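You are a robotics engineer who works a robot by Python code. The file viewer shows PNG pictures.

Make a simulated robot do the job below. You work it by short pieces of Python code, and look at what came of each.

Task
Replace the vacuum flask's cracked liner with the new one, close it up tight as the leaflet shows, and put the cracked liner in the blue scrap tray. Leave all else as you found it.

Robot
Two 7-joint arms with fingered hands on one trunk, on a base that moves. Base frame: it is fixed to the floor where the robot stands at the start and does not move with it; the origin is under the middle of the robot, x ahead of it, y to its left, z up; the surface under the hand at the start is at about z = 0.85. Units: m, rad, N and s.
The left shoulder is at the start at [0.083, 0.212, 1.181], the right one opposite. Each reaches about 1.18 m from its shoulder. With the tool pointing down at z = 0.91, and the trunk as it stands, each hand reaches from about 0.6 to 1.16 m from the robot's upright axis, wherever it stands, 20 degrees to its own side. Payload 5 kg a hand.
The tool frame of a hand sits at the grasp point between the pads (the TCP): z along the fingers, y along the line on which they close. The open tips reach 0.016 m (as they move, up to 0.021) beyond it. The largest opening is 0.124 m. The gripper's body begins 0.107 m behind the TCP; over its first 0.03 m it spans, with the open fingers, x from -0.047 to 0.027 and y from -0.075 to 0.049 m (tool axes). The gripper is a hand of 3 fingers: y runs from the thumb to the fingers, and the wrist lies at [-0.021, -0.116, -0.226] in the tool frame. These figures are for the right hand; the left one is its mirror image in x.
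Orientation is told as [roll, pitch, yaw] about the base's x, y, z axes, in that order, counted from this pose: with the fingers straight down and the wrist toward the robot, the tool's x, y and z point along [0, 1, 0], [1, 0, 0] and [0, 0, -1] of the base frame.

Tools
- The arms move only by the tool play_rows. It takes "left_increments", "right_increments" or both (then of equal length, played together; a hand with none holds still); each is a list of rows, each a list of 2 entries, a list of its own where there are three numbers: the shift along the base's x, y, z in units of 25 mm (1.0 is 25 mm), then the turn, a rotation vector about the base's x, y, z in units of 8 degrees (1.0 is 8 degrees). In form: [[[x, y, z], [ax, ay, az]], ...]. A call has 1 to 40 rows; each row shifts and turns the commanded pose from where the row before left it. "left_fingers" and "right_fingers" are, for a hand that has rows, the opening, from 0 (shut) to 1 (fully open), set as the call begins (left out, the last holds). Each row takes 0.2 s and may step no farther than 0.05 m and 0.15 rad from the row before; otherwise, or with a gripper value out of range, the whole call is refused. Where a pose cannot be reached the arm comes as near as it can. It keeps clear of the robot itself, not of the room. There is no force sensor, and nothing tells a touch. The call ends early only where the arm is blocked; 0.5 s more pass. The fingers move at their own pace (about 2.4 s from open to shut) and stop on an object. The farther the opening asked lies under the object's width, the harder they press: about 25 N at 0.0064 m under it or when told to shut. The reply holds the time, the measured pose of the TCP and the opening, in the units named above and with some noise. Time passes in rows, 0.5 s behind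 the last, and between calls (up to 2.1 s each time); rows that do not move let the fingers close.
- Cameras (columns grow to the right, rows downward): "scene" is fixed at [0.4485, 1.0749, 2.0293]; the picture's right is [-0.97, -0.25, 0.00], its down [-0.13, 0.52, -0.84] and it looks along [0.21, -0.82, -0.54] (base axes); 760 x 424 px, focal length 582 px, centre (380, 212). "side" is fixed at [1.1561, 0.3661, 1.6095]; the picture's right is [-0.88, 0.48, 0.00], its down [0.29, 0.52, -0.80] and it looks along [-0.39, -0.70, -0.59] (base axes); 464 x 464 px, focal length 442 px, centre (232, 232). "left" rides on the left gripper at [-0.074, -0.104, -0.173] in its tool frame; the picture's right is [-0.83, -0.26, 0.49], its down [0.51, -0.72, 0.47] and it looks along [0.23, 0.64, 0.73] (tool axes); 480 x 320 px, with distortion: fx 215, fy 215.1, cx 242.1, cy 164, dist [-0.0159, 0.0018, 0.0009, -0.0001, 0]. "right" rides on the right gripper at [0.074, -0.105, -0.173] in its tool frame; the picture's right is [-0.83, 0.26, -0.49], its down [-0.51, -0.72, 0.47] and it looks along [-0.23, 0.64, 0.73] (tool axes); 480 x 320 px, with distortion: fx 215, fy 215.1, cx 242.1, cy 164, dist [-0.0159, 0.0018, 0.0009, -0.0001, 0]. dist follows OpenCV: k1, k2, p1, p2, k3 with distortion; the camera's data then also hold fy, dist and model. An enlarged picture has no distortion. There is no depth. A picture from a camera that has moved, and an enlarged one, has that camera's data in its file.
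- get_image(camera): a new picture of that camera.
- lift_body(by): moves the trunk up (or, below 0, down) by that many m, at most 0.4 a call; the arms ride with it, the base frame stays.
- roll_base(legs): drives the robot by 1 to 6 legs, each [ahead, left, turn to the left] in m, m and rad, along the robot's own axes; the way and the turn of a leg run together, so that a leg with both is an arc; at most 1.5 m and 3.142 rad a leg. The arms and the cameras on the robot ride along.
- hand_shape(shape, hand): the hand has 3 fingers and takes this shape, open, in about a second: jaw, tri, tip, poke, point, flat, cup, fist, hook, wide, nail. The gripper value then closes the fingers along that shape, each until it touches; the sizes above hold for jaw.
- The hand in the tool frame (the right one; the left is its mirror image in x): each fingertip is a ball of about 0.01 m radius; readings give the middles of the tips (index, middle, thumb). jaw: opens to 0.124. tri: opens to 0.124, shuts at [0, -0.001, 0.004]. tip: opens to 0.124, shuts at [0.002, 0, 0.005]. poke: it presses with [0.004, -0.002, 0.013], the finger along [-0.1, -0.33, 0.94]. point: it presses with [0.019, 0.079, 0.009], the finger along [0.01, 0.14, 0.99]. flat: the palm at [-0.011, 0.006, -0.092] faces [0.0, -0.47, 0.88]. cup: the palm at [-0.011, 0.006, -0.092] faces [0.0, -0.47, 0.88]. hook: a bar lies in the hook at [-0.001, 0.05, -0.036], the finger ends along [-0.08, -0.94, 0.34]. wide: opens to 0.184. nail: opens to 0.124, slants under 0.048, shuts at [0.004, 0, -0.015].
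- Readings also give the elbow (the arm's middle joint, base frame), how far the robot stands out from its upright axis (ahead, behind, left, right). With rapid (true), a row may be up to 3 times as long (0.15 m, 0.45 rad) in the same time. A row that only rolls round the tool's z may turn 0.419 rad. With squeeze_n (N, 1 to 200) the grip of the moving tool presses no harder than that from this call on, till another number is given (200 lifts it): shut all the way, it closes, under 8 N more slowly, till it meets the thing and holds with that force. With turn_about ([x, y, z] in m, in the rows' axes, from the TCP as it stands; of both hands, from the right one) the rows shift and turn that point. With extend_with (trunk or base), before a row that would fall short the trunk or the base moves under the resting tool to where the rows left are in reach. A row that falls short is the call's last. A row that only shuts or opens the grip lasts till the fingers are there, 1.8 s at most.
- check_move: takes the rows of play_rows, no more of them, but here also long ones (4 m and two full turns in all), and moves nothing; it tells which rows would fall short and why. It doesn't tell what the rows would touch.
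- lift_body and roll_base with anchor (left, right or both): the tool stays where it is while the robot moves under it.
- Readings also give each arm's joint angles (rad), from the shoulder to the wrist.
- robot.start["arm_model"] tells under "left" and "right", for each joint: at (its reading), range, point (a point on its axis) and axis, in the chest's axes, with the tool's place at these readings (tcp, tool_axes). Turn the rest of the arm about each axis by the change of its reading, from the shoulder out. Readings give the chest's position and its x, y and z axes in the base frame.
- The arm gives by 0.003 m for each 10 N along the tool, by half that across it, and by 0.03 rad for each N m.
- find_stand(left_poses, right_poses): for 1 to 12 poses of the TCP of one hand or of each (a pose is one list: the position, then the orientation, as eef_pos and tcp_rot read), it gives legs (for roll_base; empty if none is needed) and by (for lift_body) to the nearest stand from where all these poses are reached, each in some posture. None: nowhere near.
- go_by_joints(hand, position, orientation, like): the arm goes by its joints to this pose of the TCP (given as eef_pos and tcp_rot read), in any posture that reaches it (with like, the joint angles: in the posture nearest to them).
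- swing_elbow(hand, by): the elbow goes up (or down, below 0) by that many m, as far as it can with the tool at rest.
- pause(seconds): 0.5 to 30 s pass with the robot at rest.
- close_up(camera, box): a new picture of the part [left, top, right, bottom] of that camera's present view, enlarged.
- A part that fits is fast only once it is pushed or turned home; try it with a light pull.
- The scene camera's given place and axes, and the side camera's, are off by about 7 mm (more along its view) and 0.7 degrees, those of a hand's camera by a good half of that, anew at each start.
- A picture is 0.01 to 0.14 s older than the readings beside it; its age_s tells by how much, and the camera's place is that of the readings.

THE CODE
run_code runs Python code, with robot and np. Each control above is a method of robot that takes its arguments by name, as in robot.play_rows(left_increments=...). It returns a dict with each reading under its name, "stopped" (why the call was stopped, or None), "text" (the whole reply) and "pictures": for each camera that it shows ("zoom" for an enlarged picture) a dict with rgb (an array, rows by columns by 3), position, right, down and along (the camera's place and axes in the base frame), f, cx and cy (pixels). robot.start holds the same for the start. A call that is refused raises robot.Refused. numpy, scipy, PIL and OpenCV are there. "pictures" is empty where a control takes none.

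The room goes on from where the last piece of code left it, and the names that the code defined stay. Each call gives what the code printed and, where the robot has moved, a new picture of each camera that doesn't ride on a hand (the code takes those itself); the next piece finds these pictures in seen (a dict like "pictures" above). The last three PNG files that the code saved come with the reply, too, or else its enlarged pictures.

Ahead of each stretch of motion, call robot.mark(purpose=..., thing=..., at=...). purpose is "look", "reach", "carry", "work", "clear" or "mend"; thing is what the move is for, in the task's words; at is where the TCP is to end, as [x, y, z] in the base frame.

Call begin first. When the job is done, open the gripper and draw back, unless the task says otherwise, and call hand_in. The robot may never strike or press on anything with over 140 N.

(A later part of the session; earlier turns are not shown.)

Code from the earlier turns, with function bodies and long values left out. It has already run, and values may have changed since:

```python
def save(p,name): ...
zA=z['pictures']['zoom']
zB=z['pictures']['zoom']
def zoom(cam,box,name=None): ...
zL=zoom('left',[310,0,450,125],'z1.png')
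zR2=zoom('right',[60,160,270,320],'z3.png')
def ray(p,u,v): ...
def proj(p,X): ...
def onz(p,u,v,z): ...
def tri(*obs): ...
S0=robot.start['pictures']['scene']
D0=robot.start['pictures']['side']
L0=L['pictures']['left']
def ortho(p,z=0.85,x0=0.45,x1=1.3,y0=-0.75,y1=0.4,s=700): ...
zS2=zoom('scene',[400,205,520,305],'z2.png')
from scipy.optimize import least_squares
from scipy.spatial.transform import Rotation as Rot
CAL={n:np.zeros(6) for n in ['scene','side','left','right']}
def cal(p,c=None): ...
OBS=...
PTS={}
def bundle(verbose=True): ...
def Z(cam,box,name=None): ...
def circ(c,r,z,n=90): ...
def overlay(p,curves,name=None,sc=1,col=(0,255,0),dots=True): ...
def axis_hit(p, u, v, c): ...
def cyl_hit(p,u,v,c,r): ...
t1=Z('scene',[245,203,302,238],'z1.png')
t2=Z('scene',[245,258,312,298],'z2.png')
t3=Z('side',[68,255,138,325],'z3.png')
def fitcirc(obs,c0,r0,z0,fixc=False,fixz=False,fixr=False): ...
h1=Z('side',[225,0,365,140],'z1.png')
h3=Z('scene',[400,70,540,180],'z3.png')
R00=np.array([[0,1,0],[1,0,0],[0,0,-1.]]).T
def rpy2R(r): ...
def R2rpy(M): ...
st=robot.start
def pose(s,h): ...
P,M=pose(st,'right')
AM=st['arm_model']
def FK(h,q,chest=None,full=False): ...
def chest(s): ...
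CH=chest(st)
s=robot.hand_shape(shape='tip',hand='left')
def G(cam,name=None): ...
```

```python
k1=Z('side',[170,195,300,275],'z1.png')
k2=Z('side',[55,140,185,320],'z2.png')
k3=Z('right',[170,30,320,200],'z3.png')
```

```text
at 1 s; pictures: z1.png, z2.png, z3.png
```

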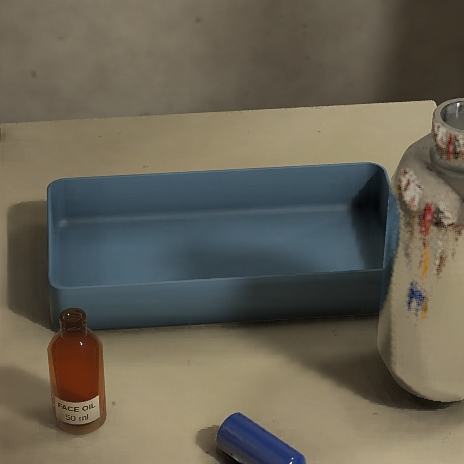

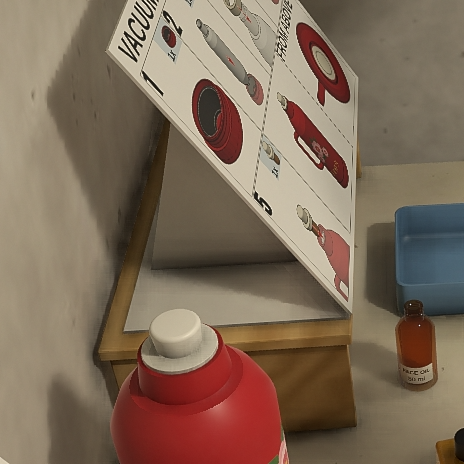

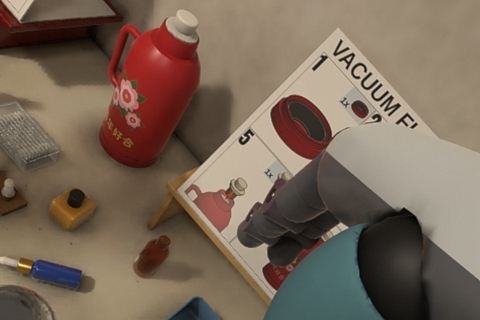

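```python
def T(*o): return tri(*[(cal(p),u,v) for p,u,v in o])
def OZ(p,u,v,z): return onz(cal(p),u,v,z)
print('leaflet top-left',T((k2,107,50),(k3,338,28),(S0,297,149)))
print('leaflet bottom-left',T((k2,352,314),(k3,180,190)))
print('stand front-left top',T((k2,353,333),(k3,166,183)))
print('stand back-left top',T((k2,98,352),(zA,408,78),(zL,392,22)))
print('stand foot',T((k2,356,426),(k3,150,227),(zA,626,290)))
print('wall line',OZ(k3,175,133,.85),OZ(k3,95,42,.85),OZ(zL,385,131,.85),OZ(zL,312,152,.85),OZ(zL,40,247,.85))
for n,o in [('far-right',[(k1,50,181),(zR2,420,122)]),('far-left',[(k1,52,286),(zR2,356,56)]),('near-right',[(k1,385,164),(zR2,272,286),(zS2,396,191)])]: print('tray',n,T(*o))
for z in (.89,.895): print(z,[OZ(zR2,u,v,z) for u,v in[(356,56),(193,192),(272,286)]],[OZ(k1,u,v,z) for u,v in[(50,181),(52,286),(385,164)]])
print('tray wall',OZ(k1,200,324,.85),[OZ(k1,200,280,z) for z in(.885,.89,.895)])
print('edge',OZ(zR2,0,112,.85),OZ(zR2,165,318,.85),OZ(D0,400,464,.85),OZ(D0,345,330,.85),OZ(L0,330,300,.85),OZ(L0,470,316,.85))
print('green',PTS['gtip'],'drawer corner',T((S0,296,358),(L0,290,223)),'rack',OZ(L0,284,248,.87),OZ(L0,284,262,.87),OZ(L0,270,280,.87))
```

```text
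leaflet top-left (array([ 1.0619, -0.4101,  1.2354]), [0.0017, 0.0007, 0.0022])
leaflet bottom-left (array([ 0.9233, -0.3529,  0.9783]), [0.0019, 0.0019])
stand front-left top (array([ 0.9289, -0.3325,  0.9723]), [0.0009, 0.0009])
stand back-left top (array([ 1.1231, -0.4153,  0.9705]), [0.0009, 0.0013, 0.0007])
stand foot (array([ 0.9319, -0.3474,  0.8512]), [0.0012, 0.0035, 0.0032])
wall line [ 1.1843 -0.2956  0.85  ] [ 1.2854 -0.0577  0.85  ] [ 1.1207 -0.4271  0.85  ] [ 1.1498 -0.3734  0.85  ] [ 1.2648 -0.0929  0.85  ]
tray far-right (array([ 0.7827, -0.5857,  0.8999]), [0.0026, 0.0026])
tray far-left (array([ 0.8326, -0.4642,  0.8953]), [0.0013, 0.0013])
tray near-right (array([ 0.5403, -0.4705,  0.9033]), [0.0007, 0.0012, 0.0011])
0.89 [array([ 0.8349, -0.4645,  0.89  ]), array([ 0.5898, -0.3565,  0.89  ]), array([ 0.5402, -0.4738,  0.89  ])] [array([ 0.777 , -0.5952,  0.89  ]), array([ 0.8306, -0.472 ,  0.89  ]), array([ 0.5296, -0.4854,  0.89  ])]
0.895 [array([ 0.8317, -0.4632,  0.895 ]), array([ 0.5889, -0.3562,  0.895 ]), array([ 0.5398, -0.4724,  0.895 ])] [array([ 0.7796, -0.5885,  0.895 ]), array([ 0.8328, -0.4662,  0.895 ]), array([ 0.534 , -0.4795,  0.895 ])]
tray wall [ 0.7342 -0.4236  0.85  ] [array([ 0.7298, -0.4313,  0.885 ]), array([ 0.7327, -0.4258,  0.89  ]), array([ 0.7357, -0.4202,  0.895 ])]
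edge [ 0.5934 -0.1532  0.85  ] [ 0.4876 -0.3953  0.85  ] [0.7308 0.1888 0.85  ] [ 0.6161 -0.0844  0.85  ] [0.7144 0.1166 0.85  ] [ 0.6294 -0.0721  0.85  ]
green [ 0.9706 -0.0017  0.9702] drawer corner (array([0.8793, 0.1138, 0.9194]), [0.0149, 0.0149]) rack [0.8366 0.1595 0.87  ] [0.8092 0.1716 0.87  ] [0.7874 0.2173 0.87  ]
at 1 s; pictures: none, as the robot has not moved
```

```python
S=s
nn=np.array([0.918,-0.396]);tt=np.array([0.396,0.918])
def ab(a,b): return a*nn+b*tt
F0=np.array([1.081,-0.2395]);W=ab(0.685,0.19);print(W)
rad=np.radians
def Rz(d): return Rot.from_euler('z',d,degrees=True).as_matrix()
def top(yaw): return Rz(yaw)@R00
def side(h,psi,th=0,roll=0):
    z=np.array([np.cos(rad(th)),0,-np.sin(rad(th))]);y=np.array([0,-1.,0]) if h=='right' else np.array([0,1.,0])
    return Rz(psi)@np.stack([np.cross(y,z),y,z],1)@Rz(roll)
CMD={h:pose(S,h) for h in('left','right')}
def inc(p0,M0,p1,M1): return [list(map(float,(np.array(p1)-p0)/0.025)),list(map(float,Rot.from_matrix(M1@M0.T).as_rotvec()/rad(8)))]
def chk(h,wps,start=None):
    p,M=CMD[h] if start is None else start;rows=[]
    for p1,M1 in wps: rows.append(inc(p,M,p1,M1));p,M=np.array(p1),M1
    try: return robot.check_move(**{h+'_increments':rows})['text']
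    except robot.Refused as e: return 'REFUSED '+str(e)
def v3(xy,z): return np.array([xy[0],xy[1],z])
print('F0',chk('right',[(v3(F0,1.16),top(0)),(v3(F0,1.087),top(0))]))
print('cw',chk('right',[(v3(W,1.14),top(0))]+[(v3(W,1.14),top(-a)) for a in range(20,300,20)]))
print('ccw',chk('right',[(v3(W,1.14),top(0))]+[(v3(W,1.14),top(a)) for a in range(20,300,20)]))
for psi in(-20,-35,-50,-65): print(psi,chk('left',[(v3(W+[-.08,.12],1.0),side('left',psi)),(v3(W,0.91),side('left',psi))]))
```

```text
[ 0.7041 -0.0968]
F0 right hand would fall short: row 1, 2 (row 1: joint 2 at its end (1 is at the shoulder); short by 0.081 m and 0.0 rad; another posture of the arm reaches the last pose; with extend_with the robot looks for a place from which the rows are in reach)
right fingertips at the last pose, as now bent (base frame): [[1.152, -0.23, 1.083], [1.153, -0.255, 1.082], [1.009, -0.239, 1.085]]
cw right hand would fall short: row 4, 5, 6, 7, 8, 9, 10, 11, 12, 13, 14 (row 4: joint 2, 6 at its end (1 is at the shoulder); short by 0.002 m and 0.175 rad; another posture of the arm reaches the last pose; with extend_with the robot looks for a place from which the rows are in reach)
right fingertips at the last pose, as now bent (base frame): [[0.707, -0.025, 1.136], [0.732, -0.028, 1.135], [0.691, -0.167, 1.138]]
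ccw right hand would fall short: row 9, 10, 11, 12, 13, 14, 15 (row 9: joint 2 at its end (1 is at the shoulder); short by 0.0 m and 0.279 rad; the last pose is in reach with the trunk moved by 0.05 m; with extend_with the robot looks for a place from which the rows are in reach)
right fingertips at the last pose, as now bent (base frame): [[0.725, -0.165, 1.136], [0.701, -0.17, 1.135], [0.691, -0.026, 1.138]]
-20 every row is in reach
left fingertips at the last pose, as now bent (base frame): [[0.731, -0.035, 0.909], [0.655, -0.083, 0.895], [0.681, -0.165, 0.908]]
-35 every row is in reach
left fingertips at the last pose, as now bent (base frame): [[0.746, -0.044, 0.909], [0.66, -0.07, 0.895], [0.664, -0.157, 0.908]]
-50 every row is in reach
left fingertips at the last pose, as now bent (base frame): [[0.758, -0.056, 0.909], [0.668, -0.06, 0.895], [0.65, -0.144, 0.908]]
-65 every row is in reach
left fingertips at the last pose, as now bent (base frame): [[0.766, -0.072, 0.909], [0.679, -0.052, 0.895], [0.64, -0.129, 0.908]]
at 1 s; pictures: scene, side
```

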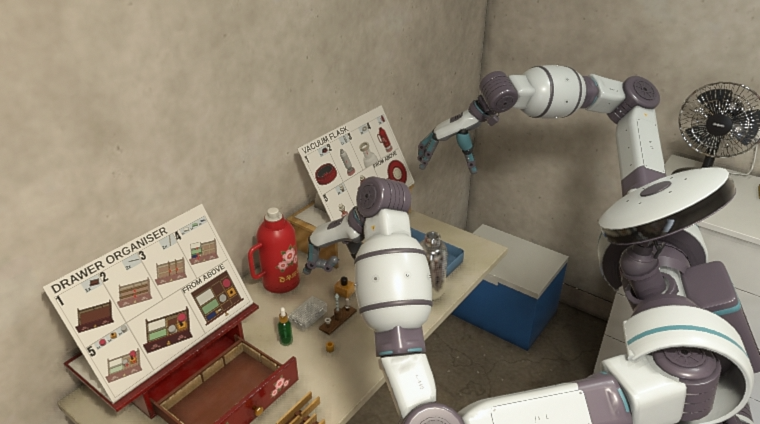

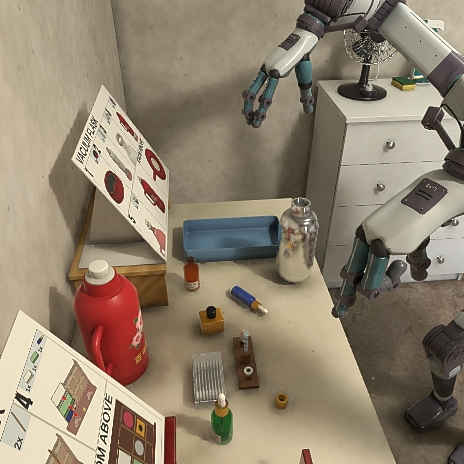

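```python
def _pre(h):
    m=AM[h];A=np.array(m['axis']);A/=np.linalg.norm(A,axis=1)[:,None]
    return A,np.array(m['point']),np.array(m['at']),np.array(m['tcp']),np.array(m['tool_axes']).T,np.array(m['range'])
PRE={h:_pre(h) for h in AM}
def rod(a,t):
    K=np.array([[0,-a[2],a[1]],[a[2],0,-a[0]],[-a[1],a[0],0]]);return np.eye(3)+np.sin(t)*K+(1-np.cos(t))*K@K
def fk(h,q,ch=None):
    A,Pp,at,tcp,TA,_=PRE[h];cp,cR=CH if ch is None else ch
    Rm=cR.copy();t=cp.copy();pts=np.zeros((7,3));ax=np.zeros((7,3))
    for i in range(7):
        pts[i]=Rm@Pp[i]+t;ax[i]=Rm@A[i];Rm=Rm@rod(A[i],q[i]-at[i]);t=pts[i]-Rm@Pp[i]
    return Rm@tcp+t,Rm@TA,pts,ax
def rv(M):
    v=np.array([M[2,1]-M[1,2],M[0,2]-M[2,0],M[1,0]-M[0,1]])/2;s=np.linalg.norm(v);c=(np.trace(M)-1)/2
    return v if s<1e-9 else v/s*np.arctan2(s,c)
def ik(h,p,M,q0,ch=None,it=60,mid=0.0,marg=0.03):
    rg=PRE[h][5];lo=rg[:,0]+marg;hi=rg[:,1]-marg;q=np.clip(np.array(q0,float),lo,hi)
    for k in range(it):
        P,Rm,pts,ax=fk(h,q,ch);e=np.r_[p-P,0.3*rv(M@Rm.T)]
        if np.linalg.norm(e)<2e-4 and (mid==0 or k>it-10): break
        J=np.vstack([np.cross(ax,P-pts).T,0.3*ax.T]);free=np.ones(7,bool)
        u=(q-(lo+hi)/2)/((hi-lo)/2);g=-mid*u**5 if k<it-12 else np.zeros(7)
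        for _ in range(3):
            Jf=J*free;Ji=Jf.T@np.linalg.inv(Jf@Jf.T+1e-4*np.eye(6));dq=Ji@e+(np.eye(7)-Ji@Jf)@(g*free)
            bad=((q>=hi-1e-9)&(dq>0))|((q<=lo+1e-9)&(dq<0))
            if not bad.any(): break
            free&=~bad
        n=np.abs(dq).max();q=np.clip(q+dq*min(1,0.4/max(n,1e-9)),lo,hi)
    P,Rm,pts,ax=fk(h,q,ch)
    return q,np.linalg.norm(np.r_[p-P,0.3*rv(M@Rm.T)]),pts[3]
rng=np.random.default_rng(0)
def sols(h,p,M,n=40,ch=None,mid=0.5):
    rg=PRE[h][5];out=[]
    for i in range(n):
        q,e,el=ik(h,p,M,rng.uniform(rg[:,0],rg[:,1]),ch,it=90,mid=mid)
        if e<1e-3 and all(np.abs(q-o[0]).max()>0.4 for o in out): out.append((q,el))
    return out
for nm,p,M in [('F0',v3(F0,1.09),top(0)),('F0up',v3(F0,1.16),top(0)),('F0up20',v3(F0,1.16),top(20)),('W',v3(W,1.1),top(0))]:
    print(nm)
    for q,el in sols('right',p,M): print('  ',np.round(q,2),np.round(el,2))
```

```text
F0
   [ 1.96 -0.01  0.22  0.66 -0.16 -1.42 -0.12] [ 0.56 -0.21  1.14]
   [ 2.27  0.37 -1.56  0.66 -1.73  1.1  -2.82] [ 0.54 -0.35  1.25]
   [ 2.28 -0.26  1.6   0.66  1.75  1.11  2.69] [ 0.55 -0.12  1.26]
   [ 2.1   0.32 -0.99  0.66  0.93 -1.27  0.25] [ 0.55 -0.34  1.19]
F0up
   [ 2.34 -0.2   1.55  0.53  1.73  1.18  2.79] [ 0.55 -0.15  1.29]
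   [ 2.33  0.31 -1.53  0.53 -1.7   1.17 -2.9 ] [ 0.54 -0.32  1.28]
   [ 2.21  0.27 -1.01  0.53  0.98 -1.3   0.19] [ 0.55 -0.31  1.24]
   [ 2.09  0.1  -0.18  0.53  0.21 -1.42  0.  ] [ 0.56 -0.25  1.21]
   [ 2.12 -0.07  0.51  0.53 -0.45 -1.4  -0.19] [ 0.56 -0.2   1.22]
F0up20
   [2.34 0.02 1.63 0.16 1.8  1.23 2.59] [ 0.55 -0.26  1.29]
   [ 2.29  0.15 -0.81  0.16  1.05 -1.25 -0.39] [ 0.55 -0.26  1.29]
   [ 2.32  0.17 -1.36  0.16 -1.55  1.21  2.76] [ 0.55 -0.26  1.29]
   [ 2.27  0.08  0.24  0.16  0.03 -1.29 -0.46] [ 0.55 -0.26  1.29]
W
   [ 2.27  0.79 -1.42  2.07  1.17 -1.55  1.25] [ 0.44 -0.53  1.24]
   [-0.36  2.41  1.11  2.07 -1.79  1.17 -1.77] [ 0.39 -0.51  1.4 ]
   [ 2.34  0.8  -1.5   2.07 -1.94  1.5  -1.87] [ 0.43 -0.53  1.26]
   [-0.4   2.4   1.16  2.07  1.34 -1.21  1.37] [ 0.4  -0.51  1.39]
at 1 s; pictures: none, as the robot has not moved
```

```python
def follow(h,wps,q0,mid=0.3,verbose=True,sub=1,ch=None):
    q=np.array(q0);out=[]
    for nm,p,M in wps:
        q,e,el=ik(h,p,M,q,ch=ch,mid=mid,it=40);out.append((q.copy(),e,el))
        if verbose: print(nm,np.round(q,2),'err %.3f'%e,np.round(el,2))
    return out
qW=[2.27,0.79,-1.42,2.07,1.17,-1.55,1.25]
for z in(1.087,1.14,1.32):
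    print('z',z)
    follow('right',[(a,v3(W,z),top(a)) for a in range(0,-121,-20)],qW)
    follow('right',[(a,v3(W,z),top(a)) for a in range(20,261,20)],qW)
```

```text
z 1.087
0 [ 2.25  0.79 -1.43  2.08  1.15 -1.54  1.26] err 0.000 [ 0.44 -0.53  1.23]
-20 [ 2.38  0.72 -1.58  2.05  1.18 -1.68  1.64] err 0.000 [ 0.45 -0.5   1.28]
-40 [ 2.5   0.62 -1.73  1.99  1.3  -1.79  1.99] err 0.000 [ 0.47 -0.46  1.33]
-60 [ 2.59  0.52 -1.86  1.89  1.48 -1.86  2.3 ] err 0.000 [ 0.47 -0.42  1.37]
-80 [ 2.66  0.42 -1.97  1.78  1.69 -1.89  2.58] err 0.000 [ 0.48 -0.38  1.4 ]
-100 [ 2.7   0.34 -2.08  1.66  1.92 -1.89  2.83] err 0.000 [ 0.48 -0.34  1.42]
-120 [ 2.83  0.2  -2.35  1.54  2.26 -1.78  2.97] err 0.000 [ 0.46 -0.28  1.47]
20 [ 2.14  0.84 -1.3   2.05  1.23 -1.4   0.86] err 0.000 [ 0.43 -0.55  1.2 ]
40 [ 2.05  0.86 -1.19  1.99  1.4  -1.3   0.43] err 0.000 [ 0.42 -0.55  1.17]
60 [ 2.    0.84 -1.13  1.89  1.61 -1.29 -0.  ] err 0.000 [ 0.43 -0.55  1.15]
80 [ 1.97  0.79 -1.09  1.78  1.81 -1.37 -0.41] err 0.000 [ 0.44 -0.53  1.15]
100 [ 2.    0.73 -1.12  1.66  1.98 -1.5  -0.77] err 0.000 [ 0.46 -0.51  1.15]
120 [ 2.06  0.67 -1.21  1.54  2.12 -1.64 -1.11] err 0.000 [ 0.48 -0.48  1.17]
140 [ 2.15  0.6  -1.34  1.45  2.23 -1.78 -1.44] err 0.000 [ 0.5  -0.45  1.2 ]
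160 [ 2.25  0.53 -1.5   1.38  2.3  -1.91 -1.77] err 0.000 [ 0.51 -0.42  1.24]
180 [ 2.39  0.46 -1.74  1.36  2.35 -1.98 -2.15] err 0.000 [ 0.51 -0.39  1.3 ]
200 [ 2.55  0.38 -1.99  1.38  2.36 -1.98 -2.56] err 0.000 [ 0.5  -0.36  1.36]
220 [ 2.63  0.33 -2.07  1.45  2.25 -1.98 -2.89] err 0.000 [ 0.5  -0.34  1.39]
240 [ 2.59  0.39 -1.95  1.63  2.03 -1.98 -2.97] err 0.039 [ 0.49 -0.36  1.38]
260 [ 2.56  0.42 -1.87  1.84  1.85 -1.98 -2.97] err 0.098 [ 0.5  -0.37  1.36]
z 1.14
0 [ 2.33  0.78 -1.4   2.03  1.23 -1.58  1.23] err 0.000 [ 0.44 -0.52  1.26]
-20 [ 2.45  0.7  -1.55  2.01  1.25 -1.71  1.59] err 0.000 [ 0.45 -0.49  1.31]
-40 [ 2.57  0.61 -1.71  1.95  1.37 -1.82  1.94] err 0.000 [ 0.46 -0.46  1.36]
-60 [ 2.66  0.51 -1.84  1.85  1.54 -1.89  2.25] err 0.000 [ 0.46 -0.42  1.4 ]
-80 [ 2.72  0.42 -1.96  1.74  1.74 -1.93  2.53] err 0.000 [ 0.46 -0.38  1.43]
-100 [ 2.77  0.34 -2.07  1.62  1.96 -1.95  2.78] err 0.000 [ 0.46 -0.34  1.45]
-120 [ 2.84  0.24 -2.26  1.5   2.24 -1.9   2.97] err 0.000 [ 0.45 -0.3   1.48]
20 [ 2.21  0.83 -1.27  2.01  1.31 -1.44  0.84] err 0.000 [ 0.43 -0.54  1.23]
40 [ 2.13  0.84 -1.17  1.95  1.47 -1.36  0.42] err 0.000 [ 0.43 -0.55  1.2 ]
60 [ 2.07  0.82 -1.11  1.85  1.66 -1.35  0.  ] err 0.000 [ 0.43 -0.54  1.18]
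80 [ 2.05  0.77 -1.08  1.74  1.86 -1.42 -0.39] err 0.000 [ 0.45 -0.52  1.17]
100 [ 2.07  0.71 -1.11  1.62  2.02 -1.55 -0.75] err 0.000 [ 0.47 -0.5   1.18]
120 [ 2.13  0.64 -1.19  1.5   2.17 -1.69 -1.08] err 0.000 [ 0.49 -0.47  1.2 ]
140 [ 2.21  0.58 -1.33  1.41  2.28 -1.83 -1.41] err 0.000 [ 0.5  -0.44  1.23]
160 [ 2.31  0.51 -1.48  1.34  2.35 -1.96 -1.74] err 0.000 [ 0.51 -0.42  1.27]
180 [ 2.54  0.43 -1.88  1.32  2.48 -1.98 -2.21] err 0.000 [ 0.5  -0.38  1.36]
200 [ 2.7   0.32 -2.13  1.34  2.49 -1.98 -2.65] err 0.000 [ 0.48 -0.33  1.42]
220 [ 2.75  0.28 -2.18  1.41  2.36 -1.98 -2.97] err 0.002 [ 0.47 -0.32  1.44]
240 [ 2.68  0.38 -1.97  1.63  2.1  -1.98 -2.97] err 0.053 [ 0.48 -0.36  1.41]
260 [ 2.64  0.42 -1.87  1.83  1.91 -1.98 -2.97] err 0.111 [ 0.48 -0.37  1.4 ]
z 1.32
0 [ 2.55  0.69 -1.32  1.8   1.44 -1.72  1.08] err 0.000 [ 0.44 -0.49  1.35]
-20 [ 2.66  0.63 -1.47  1.78  1.44 -1.83  1.41] err 0.000 [ 0.43 -0.46  1.4 ]
-40 [ 2.77  0.55 -1.62  1.71  1.52 -1.93  1.72] err 0.000 [ 0.42 -0.43  1.44]
-60 [ 2.89  0.45 -1.83  1.62  1.69 -1.98  2.01] err 0.000 [ 0.41 -0.39  1.49]
-80 [ 2.94  0.37 -1.97  1.53  1.85 -1.98  2.28] err 0.026 [ 0.41 -0.35  1.51]
-100 [ 2.94  0.32 -2.06  1.45  2.03 -1.98  2.58] err 0.055 [ 0.41 -0.33  1.51]
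-120 [ 2.94  0.29 -2.13  1.38  2.23 -1.98  2.89] err 0.072 [ 0.42 -0.32  1.51]
20 [ 2.45  0.72 -1.2   1.78  1.51 -1.61  0.73] err 0.000 [ 0.44 -0.5   1.32]
40 [ 2.38  0.72 -1.11  1.72  1.64 -1.55  0.37] err 0.000 [ 0.45 -0.5   1.29]
60 [ 2.33  0.7  -1.06  1.62  1.81 -1.55 -0.  ] err 0.000 [ 0.46 -0.49  1.28]
80 [ 2.31  0.65 -1.04  1.51  1.98 -1.62 -0.36] err 0.000 [ 0.47 -0.48  1.28]
100 [ 2.32  0.59 -1.07  1.38  2.14 -1.74 -0.69] err 0.000 [ 0.49 -0.45  1.28]
120 [ 2.36  0.52 -1.15  1.25  2.28 -1.88 -1.01] err 0.000 [ 0.5  -0.42  1.3 ]
140 [ 2.52  0.48 -1.46  1.15  2.5  -1.98 -1.41] err 0.000 [ 0.49 -0.4   1.36]
160 [ 2.84  0.36 -2.1   1.13  2.83 -1.98 -2.01] err 0.013 [ 0.44 -0.35  1.47]
180 [ 2.94  0.29 -2.27  1.19  2.83 -1.98 -2.42] err 0.040 [ 0.42 -0.32  1.51]
200 [ 2.94  0.29 -2.22  1.27  2.64 -1.98 -2.72] err 0.065 [ 0.42 -0.32  1.51]
220 [ 2.94  0.3  -2.15  1.37  2.44 -1.98 -2.97] err 0.077 [ 0.41 -0.33  1.51]
240 [ 2.94  0.37 -2.    1.56  2.26 -1.98 -2.97] err 0.113 [ 0.41 -0.35  1.51]
260 [ 2.89  0.42 -1.86  1.75  2.08 -1.98 -2.97] err 0.167 [ 0.41 -0.37  1.49]
at 1 s; pictures: none, as the robot has not moved
```

```python
q0=np.array(S['right_joint angles'])
for tgt,seed in [((0.90,-0.24,1.21),[2.3,0.55,-1.3,1.4,1.15,-1.35,0.7]),((0.80,-0.25,1.23),[2.5,0.6,-1.5,1.6,1.3,-1.4,0.9])]:
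    q1,e,el=ik('right',np.array(tgt),top(0),seed);print(np.round(q1,2),e,el)
    for u in np.linspace(0,1,11):
        p,M,pts,ax=fk('right',q0+(q1-q0)*u);print('  ',np.round(p,3),np.round(M[:,2],2),'el',np.round(pts[3],2),'wr',np.round(pts[5],2))
```

```text
[ 2.3   0.72 -1.3   1.41  1.24 -1.47  0.66] 7.173720582424898e-07 [ 0.4571 -0.5021  1.2586]
   [ 0.607 -0.4    1.236] [ 0.  0. -1.] el [ 0.12 -0.65  1.38] wr [ 0.49 -0.42  1.46]
   [ 0.612 -0.471  1.229] [ 0.04  0.1  -0.99] el [ 0.1  -0.67  1.32] wr [ 0.48 -0.5   1.45]
   [ 0.621 -0.52   1.205] [ 0.07  0.19 -0.98] el [ 0.09 -0.68  1.26] wr [ 0.49 -0.56  1.42]
   [ 0.641 -0.545  1.173] [ 0.08  0.28 -0.96] el [ 0.11 -0.69  1.21] wr [ 0.51 -0.6   1.38]
   [ 0.674 -0.543  1.14 ] [ 0.07  0.35 -0.93] el [ 0.15 -0.69  1.16] wr [ 0.54 -0.61  1.35]
   [ 0.715 -0.517  1.115] [ 0.04  0.39 -0.92] el [ 0.2  -0.67  1.13] wr [ 0.59 -0.6   1.32]
   [ 0.761 -0.472  1.103] [ 0.01  0.4  -0.92] el [ 0.26 -0.65  1.11] wr [ 0.64 -0.56  1.31]
   [ 0.806 -0.414  1.107] [-0.03  0.36 -0.93] el [ 0.32 -0.63  1.12] wr [ 0.7  -0.5   1.32]
   [ 0.846 -0.352  1.127] [-0.05  0.28 -0.96] el [ 0.38 -0.59  1.15] wr [ 0.74 -0.43  1.35]
   [ 0.877 -0.292  1.162] [-0.04  0.16 -0.99] el [ 0.42 -0.55  1.2 ] wr [ 0.77 -0.35  1.39]
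   [ 0.9  -0.24  1.21] [ 0. -0. -1.] el [ 0.46 -0.5   1.26] wr [ 0.78 -0.26  1.44]
[ 2.49  0.89 -1.5   1.69  1.38 -1.46  0.8 ] 1.362047402288882e-06 [ 0.3869 -0.5624  1.3032]
   [ 0.607 -0.4    1.236] [ 0.  0. -1.] el [ 0.12 -0.65  1.38] wr [ 0.49 -0.42  1.46]
   [ 0.603 -0.459  1.227] [ 0.03  0.09 -1.  ] el [ 0.09 -0.67  1.33] wr [ 0.48 -0.49  1.45]
   [ 0.605 -0.496  1.206] [ 0.05  0.19 -0.98] el [ 0.08 -0.68  1.28] wr [ 0.48 -0.54  1.42]
   [ 0.618 -0.509  1.18 ] [ 0.05  0.27 -0.96] el [ 0.1  -0.69  1.23] wr [ 0.49 -0.57  1.39]
   [ 0.641 -0.5    1.156] [ 0.04  0.34 -0.94] el [ 0.13 -0.69  1.18] wr [ 0.51 -0.57  1.36]
   [ 0.672 -0.471  1.14 ] [ 0.02  0.38 -0.92] el [ 0.17 -0.68  1.16] wr [ 0.55 -0.56  1.35]
   [ 0.706 -0.428  1.136] [-0.01  0.39 -0.92] el [ 0.22 -0.67  1.15] wr [ 0.59 -0.52  1.34]
   [ 0.737 -0.378  1.144] [-0.04  0.35 -0.94] el [ 0.28 -0.65  1.16] wr [ 0.63 -0.47  1.36]
   [ 0.764 -0.327  1.163] [-0.05  0.27 -0.96] el [ 0.33 -0.63  1.19] wr [ 0.66 -0.4   1.38]
   [ 0.785 -0.282  1.192] [-0.04  0.15 -0.99] el [ 0.36 -0.6   1.24] wr [ 0.68 -0.34  1.42]
   [ 0.8  -0.25  1.23] [ 0. -0. -1.] el [ 0.39 -0.56  1.3 ] wr [ 0.68 -0.27  1.46]
at 1 s; pictures: none, as the robot has not moved
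```

```python
def brief(s):
    print('t',s['time'],'stopped',s['stopped'])
    for h in('left','right'):
        print(h,np.array(s[h+'_eef_pos']),np.round(np.degrees(s[h+'_tcp_rot']),1),'open',s[h+'_opening'],'q',s[h+'_joint angles'],'el',s[h+'_elbow'])
    print('chest',s['chest position'],s['chest axes'][2],'base',s['robot x, y, heading'])
    extra=[l for l in s['text'].split('\n') if not any(l.startswith(k) for k in('time','left_','right_','trunk','robot x','stands','chest'))]
    if extra: print(extra)
tgt=np.array([0.87,-0.24,1.225])
q1,e,el=ik('right',tgt,top(0),[2.4,0.7,-1.4,1.45,1.3,-1.45,0.75]);print(q1,e,el)
robot.mark(purpose='reach',thing="vacuum flask's neck",at=[1.081,-0.24,1.087])
S=robot.go_by_joints(hand='right',position=list(map(float,tgt)),orientation=[0,0,0],like=list(map(float,q1)))
brief(S);CH=chest(S);CMD['right']=(tgt,top(0))
g1=G('right','z1.png')
```

```text
[ 2.388   0.7733 -1.4024  1.4921  1.3132 -1.4549  0.7112] 5.05260856689322e-06 [ 0.4351 -0.5206  1.2854]
t 7.9 stopped None
left [0.7862 0.0953 1.204 ] [0.  0.  0.1] open 0.1189 q [1.972, 0.497, -0.806, 1.751, 0.916, -1.93, 0.86] el [0.5159, 0.4131, 1.1438]
right [ 0.8692 -0.2394  1.225 ] [0.1 0.1 0.1] open 0.1239 q [2.409, 0.773, -1.429, 1.487, 1.33, -1.443, 0.71] el [0.4332, -0.5207, 1.29]
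chest [0.066, -0.0004, 1.19] [0.5195, 0.0, 0.8545] base [-0.0024, -0.0, 0.003]
at 8 s; pictures: scene, side, z1.png
```

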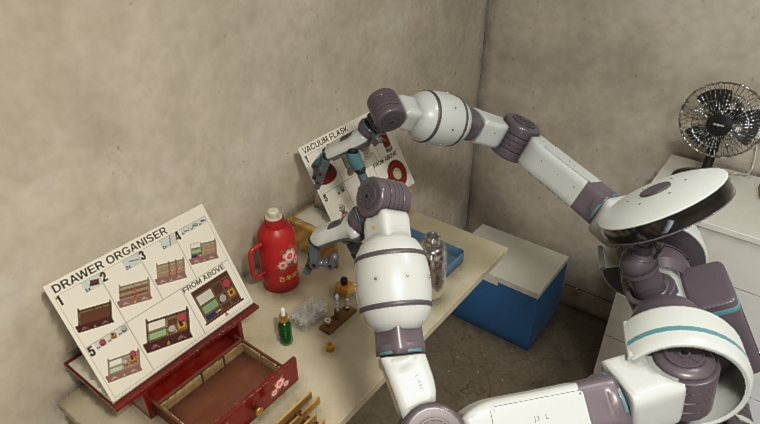

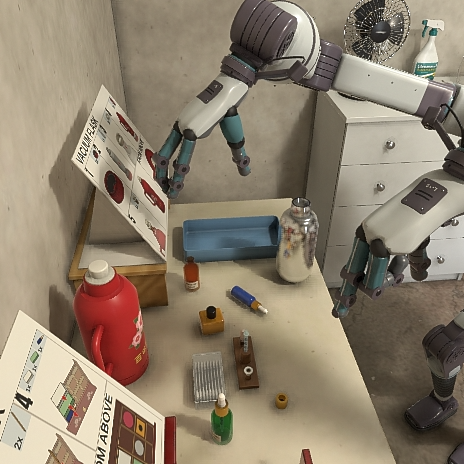

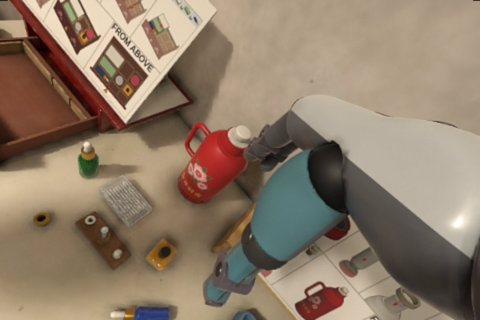

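```python
a1=Z('right',[160,110,280,210],'z1.png')
a2=Z('right',[20,135,200,275],'z2.png')
a3=Z('side',[145,50,295,200],'z3.png')
```

```text
at 8 s; pictures: z1.png, z2.png, z3.png
```

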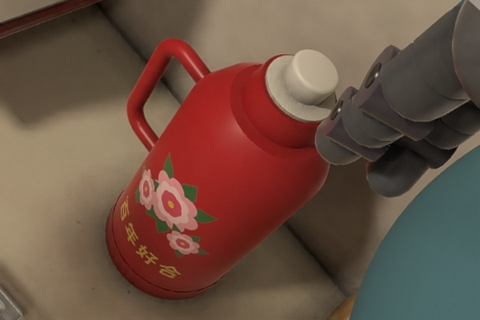

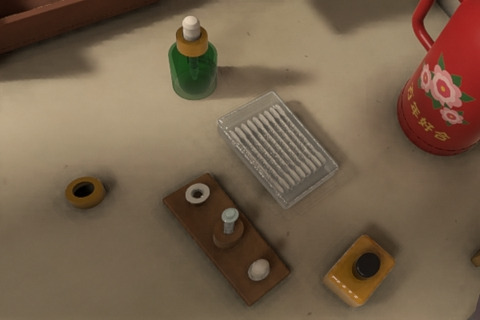

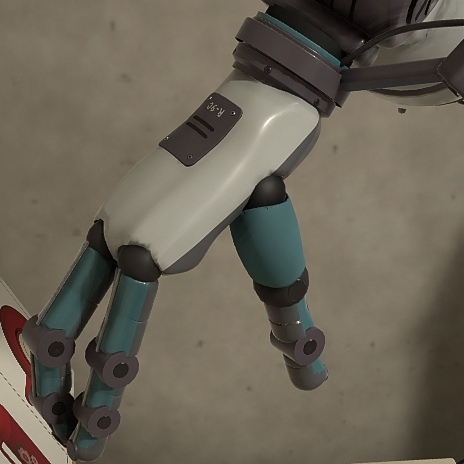

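```python
OBS['collar'].append((a2,83,189));OBS['wring'].append((a2,197,193));OBS['bcap'].append((a2,369,264));OBS['gtip'].append((a2,190,22));OBS['ptop'].append((a2,230,215))
OBS['wA'].append((a2,163,200));OBS['wB'].append((a2,207,173));OBS['wC'].append((a2,248,305));OBS['stop0'].append((a1,316,70));OBS['fl1'].append((a1,171,204));OBS['fl2'].append((a1,146,186))
HP0=pose(st,'right');HP1=pose(S,'right')
TOBS={'iP':[(h1,141,341,HP0),(h3,221,326,HP0),(a3,120,370,HP1)],'iD':[(h1,124,386,HP0),(h3,205,359,HP0),(a3,104,423,HP1)],'mP':[(h1,88,323,HP0),(h3,194,298,HP0),(a3,57,348,HP1)],'tI':[(h1,281,338,HP0),(h3,385,365,HP0),(a3,311,347,HP1)],
 'tT':[(h1,276,363,HP0),(h3,396,388,HP0),(a3,307,373,HP1)],'iT':[(h1,105,408,HP0),(h3,195,372,HP0),(a3,87,444,HP1),(a1,337,142,HP1)],'mT':[(a1,389,176,HP1)]}
KNOWN={'tT':[0,-0.072,0.0024],'iT':[0.0087,0.0717,0.0042],'mT':[-0.0165,0.0719,0.005]}
TP={}
def bundle(verbose=True):
    names=list(OBS);tn=list(TOBS);cams=list(CAL)
    x0=np.concatenate([CAL[c] for c in cams]+[PTS[n] if n in PTS else tri(*[(cal(p),u,v) for p,u,v in OBS[n]])[0] for n in names]+[TP.get(n,np.array(KNOWN.get(n,[0,0,-0.02]))) for n in tn])
    def res(x,det=False):
        C={c:x[6*i:6*i+6] for i,c in enumerate(cams)};r=[];D={};cache={}
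        for j,n in enumerate(names+tn):
            X0=x[24+3*j:27+3*j];D[n]=[]
            for o in (OBS[n] if j<len(names) else TOBS[n]):
                p,u,v=o[:3];X=X0 if j<len(names) else o[3][0]+o[3][1]@X0
                if id(p) not in cache: cache[id(p)]=cal(p,C[p['cam']])
                q=cache[id(p)]
                e=(proj(q,X)[0]-[u,v]);dist=np.linalg.norm(X-q['position'])
                sig=np.hypot(1.0,(0.0007 if p['cam'] in('left','right') or j>=len(names) else 0.0003)*p['f']/dist)
                r+=list(e/sig);D[n].append(np.round(e,1).tolist())
            if n in KNOWN: r+=list((X0-KNOWN[n])/0.0008)
        for c in cams:
            s=[.005,.005,.008,.009,.009,.009] if c in('scene','side') else [.003,.003,.004,.005,.005,.005]
            r+=list(C[c]/s)
        return D if det else np.array(r)
    s=least_squares(res,x0,loss='soft_l1',f_scale=2)
    for i,c in enumerate(cams):CAL[c]=s.x[6*i:6*i+6]
    D=res(s.x,True)
    for j,n in enumerate(names+tn):
        (PTS if j<len(names) else TP)[n]=s.x[24+3*j:27+3*j]
        if verbose:print(n,s.x[24+3*j:27+3*j],D[n])
    print(CAL,'cost',s.cost)
bundle()
print('flange',fitcirc([(t1,[(277,165),(300,200),(370,215),(440,200),(487,150),(470,120),(295,132)]),(t3,[(111,140),(130,177),(190,194),(260,174),(308,115),(290,82)])],F0,.025,1.1))
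print('neck bottom',fitcirc([(t1,[(263,260),(300,302),(385,318),(470,295),(517,240)]),(t3,[(107,235),(150,272),(200,279),(280,258),(343,195)])],F0,.03,1.07))
print('seam',fitcirc([(t2,[(208,235),(240,283),(300,312),(380,321),(470,310),(550,270),(594,215)]),(zB,[(275,431),(320,409),(350,380)]),(zL,[(176,262),(195,279),(235,286),(280,272),(301,246)])],F0,.053,.872))
```

```text
collar [ 0.8494 -0.0014  0.8682] [[-0.4, -0.9], [-0.1, 0.4], [-0.6, 0.5], [0.5, 0.8], [-0.7, 0.7]]
wring [ 0.8791 -0.0753  0.8823] [[0.2, -0.3], [-0.4, 0.3], [0.0, 0.6], [0.2, -0.3], [-0.3, 0.0]]
bcap [ 0.8785 -0.2354  0.9063] [[0.0, -1.1], [0.2, 0.6], [-0.5, -0.2], [0.2, 1.2], [-0.5, 0.2]]
gtip [ 0.9764 -0.0008  0.9681] [[0.9, -0.6], [-0.7, 0.9], [-0.0, -1.2], [-0.4, -0.3], [-1.0, 0.7]]
ptop [ 0.8617 -0.1153  0.9429] [[0.7, 1.0], [-0.8, -0.8], [-0.2, -0.1], [-0.1, -0.3], [-0.3, -0.6]]
wA [ 0.8685 -0.0513  0.856 ] [[-0.2, 0.6], [-1.0, -0.7], [0.6, 1.6], [0.6, -0.8], [-0.8, -0.4]]
wB [ 0.9041 -0.067   0.8543] [[-0.2, -1.6], [1.5, 2.4], [0.6, -0.9], [0.6, 0.8]]
wC [ 0.8199 -0.1636  0.857 ] [[0.4, 0.6], [0.6, -0.8], [-1.2, -0.1], [0.8, -0.0], [0.9, 0.1]]
stop0 [ 1.0864 -0.2387  1.1157] [[0.2, -0.1], [-0.5, -0.4], [0.4, 0.2], [-2.2, -0.1]]
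fl1 [ 1.0395 -0.2149  0.9757] [[-0.5, 0.6], [1.0, 0.1], [-0.7, -1.8], [1.1, 0.9]]
fl2 [ 1.0551 -0.1934  0.954 ] [[-1.9, 1.1], [0.1, -0.4], [-0.1, -1.6], [-0.9, 1.4]]
liner0 [ 0.6233 -0.2807  1.075 ] [[0.3, -0.8], [1.8, -1.6], [0.6, 2.1]]
tcorner [ 0.4051 -0.5966  0.8446] [[-0.1, 0.3], [-0.1, -0.5]]
btip [ 0.7556 -0.2052  0.8633] [[0.5, 0.2], [0.9, -0.2]]
oil [ 0.8615 -0.3737  0.9416] [[0.3, 0.2], [0.7, -0.2]]
iP [ 0.021   0.0542 -0.0427] [[-0.6, -0.1], [-0.2, -0.3], [0.9, 0.3]]
iD [ 0.0204  0.0652 -0.0142] [[-0.6, 1.2], [-0.5, -0.6], [1.3, -0.8]]
mP [-0.0032  0.0788 -0.0509] [[-0.6, 0.1], [-0.2, -0.6], [1.0, 0.3]]
tI [ 0.0122 -0.0659 -0.0206] [[0.7, -1.0], [0.4, 0.5], [-1.2, 0.8]]
tT [ 0.0001 -0.0726  0.0029] [[-0.7, -0.1], [-2.4, -0.8], [1.6, -0.6]]
iT [0.0085 0.0719 0.0038] [[-1.1, 1.6], [2.3, -0.4], [0.7, 0.2], [-0.3, -1.1]]
mT [-0.0165  0.072   0.0049] [[-0.1, 0.4]]
{'scene': array([ 0.0051, -0.0018,  0.0046, -0.0064,  0.0067,  0.0061]), 'side': array([-0.0019,  0.0027, -0.0101, -0.0034,  0.001 ,  0.0045]), 'left': array([-0.0029, -0.0008,  0.0039,  0.0042, -0.0065,  0.0055]), 'right': array([ 0.0013,  0.0006,  0.001 , -0.0031,  0.0051, -0.0039])} cost 39.86832469480025
flange (array([ 1.0871, -0.2389]), np.float64(0.025), np.float64(1.0963), np.float64(0.49))
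neck bottom (array([ 1.0875, -0.2394]), np.float64(0.0309), np.float64(1.0707), np.float64(0.96))
seam (array([ 1.0867, -0.2396]), np.float64(0.0581), np.float64(0.8688), np.float64(3.35))
at 8 s; pictures: none, as the robot has not moved
```

```python
from scipy.interpolate import PchipInterpolator
def path(h,wps,v=0.03,w=0.11,n=None,start=None,ease=0.25):
    """smooth path through waypoints (p,M); v m/row, w rad/row at the peak"""
    p0,M0=CMD[h] if start is None else start
    Ps=[np.array(p0,float)]+[np.array(p,float) for p,_ in wps];Ms=[M0]+[M for _,M in wps]
    rvs=[Rot.from_matrix(Ms[i+1]@Ms[i].T).as_rotvec() for i in range(len(wps))]
    d=np.array([max(np.linalg.norm(Ps[i+1]-Ps[i])/v,np.linalg.norm(rvs[i])/w,1e-3) for i in range(len(wps))])
    s=np.r_[0,np.cumsum(d)];f=PchipInterpolator(s,np.array(Ps),axis=0)
    N=n or max(2,int(np.ceil(s[-1]/(1-ease))))
    tt_=(np.arange(N)+0.5)/N;vel=np.minimum(1,np.minimum(tt_,1-tt_)/max(ease,1e-6));u=np.cumsum(vel)/vel.sum()*s[-1]
    out=[]
    for x in u:
        i=min(np.searchsorted(s,x,side='right')-1,len(wps)-1);fr=(x-s[i])/d[i]
        out.append((f(min(x,s[-1])),Rot.from_rotvec(rvs[i]*fr).as_matrix()@Ms[i]))
    return out
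def torows(h,poses):
    p,M=CMD[h];rows=[]
    for p1,M1 in poses: rows.append(inc(p,M,p1,M1));p,M=np.array(p1),M1
    return rows
def play(left=None,right=None,lf=None,rf=None,check=False,**kw):
    global S,CH
    ps={h:list(x) for h,x in(('left',left),('right',right)) if x is not None}
    N=max(len(x) for x in ps.values())
    for h in ps: ps[h]+=[ps[h][-1] if ps[h] else CMD[h]]*(N-len(ps[h]))
    a={h+'_increments':torows(h,ps[h]) for h in ps}
    if check:
        t=robot.check_move(**a)['text'];print(N,'rows:',t);return t
    if lf is not None:a['left_fingers']=float(lf)
    if rf is not None:a['right_fingers']=float(rf)
    S=robot.play_rows(**a,**kw);CH=chest(S)
    for h in ps: CMD[h]=(np.array(ps[h][-1][0]),ps[h][-1][1])
    brief(S)
    for h in ps:
        p,M=pose(S,h);print(h,'dev mm',np.round((p-CMD[h][0])*1000,1),'deg',np.round(np.degrees(rv(M@CMD[h][1].T)),1),'tips',S[h+'_fingertips'])
    return S
def hold(h,n): return [CMD[h]]*n
F0=np.array([1.087,-0.239]);TZ=0.8465
rp=path('right',[([1.0,-0.237,1.17],top(0)),([1.075,-0.236,1.145],top(0))])
play(right=rp+path('right',[([1.086,-0.236,1.092],top(0))],start=rp[-1]),check=True)
```

```text
13 rows: every row is in reach
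right fingertips at the last pose, as now bent (base frame): [[1.157, -0.227, 1.088], [1.158, -0.252, 1.087], [1.014, -0.236, 1.09]]
at 8 s; pictures: scene, side
```

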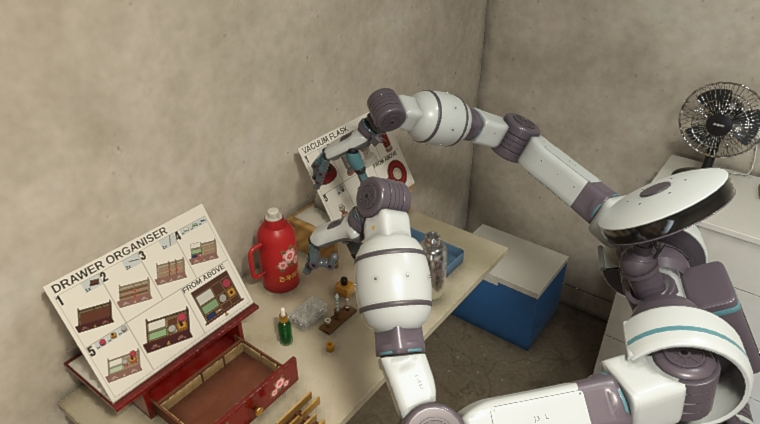

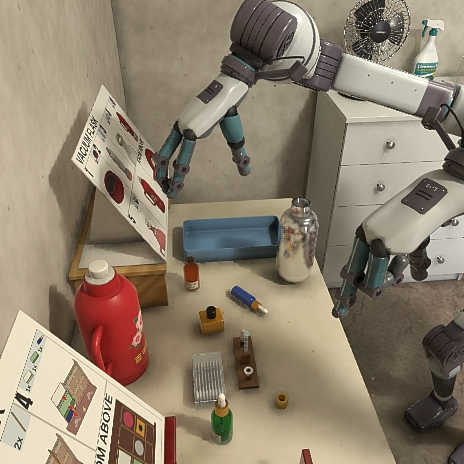

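```python
rp=path('right',[([1.0,-0.237,1.175],top(0)),([1.078,-0.236,1.145],top(0)),([1.086,-0.236,1.115],top(0))],v=0.025)
play(right=rp,rf=0.74)
b1=Z('right',[130,110,330,290],'z1.png')
b2=Z('side',[40,200,180,340],'z2.png')
b3=Z('scene',[225,170,335,260],'z3.png')
```

```text
t 11.1 stopped None
left [0.7863 0.0954 1.204 ] [0. 0. 0.] open 0.1189 q [1.965, 0.499, -0.808, 1.754, 0.915, -1.927, 0.86] el [0.5097, 0.4176, 1.1437]
right [ 1.0845 -0.2375  1.1158] [0.1 0.1 0.1] open 0.0916 q [2.244, 0.321, -1.398, 0.569, 1.299, -1.166, 0.262] el [0.543, -0.3296, 1.2493]
chest [0.0653, -0.0008, 1.1925] [0.5167, 0.0001, 0.8562] base [-0.0024, -0.0, 0.003]
["right joints allow a turn about the tool's z of: [0.698, -0.349]"]
right dev mm [-1.5 -1.5  0.8] deg [0.1 0.1 0.1] tips [[0.0088, 0.0559, 0.0051], [-0.0147, 0.0564, 0.0053], [-0.0001, -0.0573, 0.0042]]
at 11 s; pictures: scene, side, z1.png, z2.png, z3.png
```

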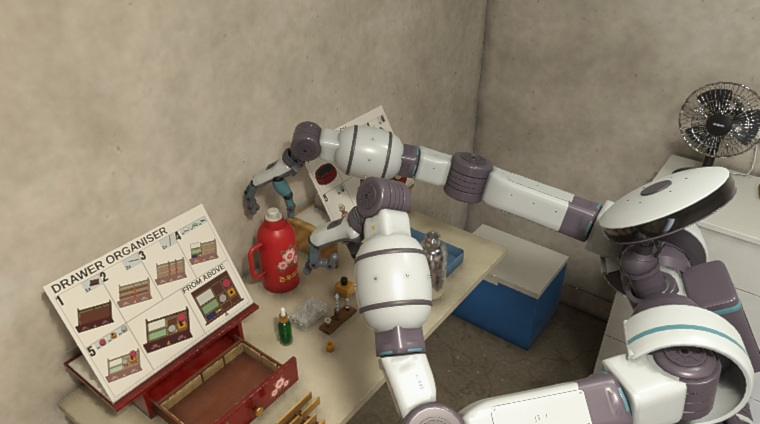

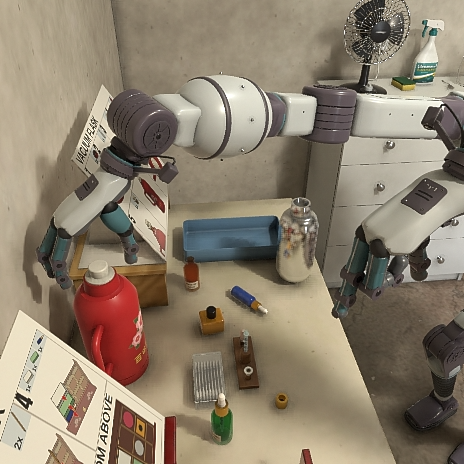

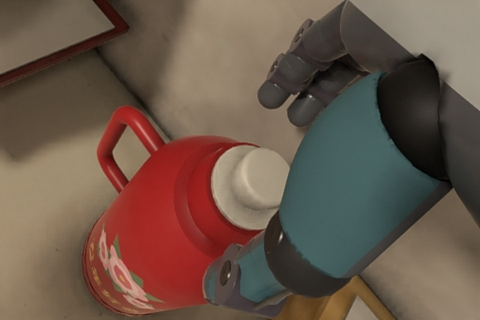

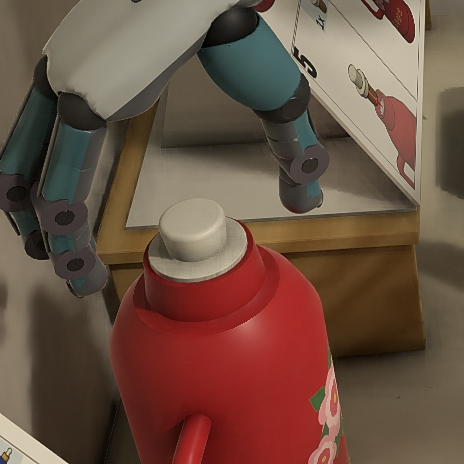

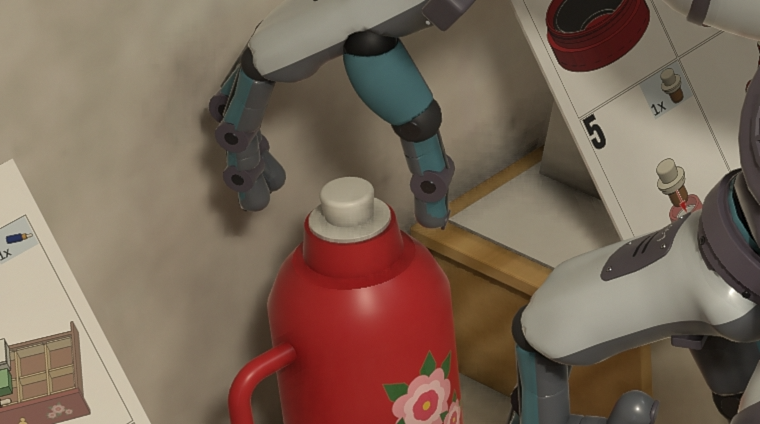

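```python
def tips(h,s=None):
    s=s or S;p,M=pose(s,h);return np.array([p+M@np.array(t) for t in s[h+'_fingertips']])
HP2=pose(S,'right')
cs=[circ(F0,.025,1.0963),circ(F0,.0309,1.0707),circ(F0,.0575,.869),tips('right')]
overlay(b1,cs,'z1.png',sc=2);overlay(b2,cs,'z2.png',sc=2);overlay(b3,cs,'z3.png')
```

```text
at 11 s; pictures: z1.png, z2.png, z3.png
```

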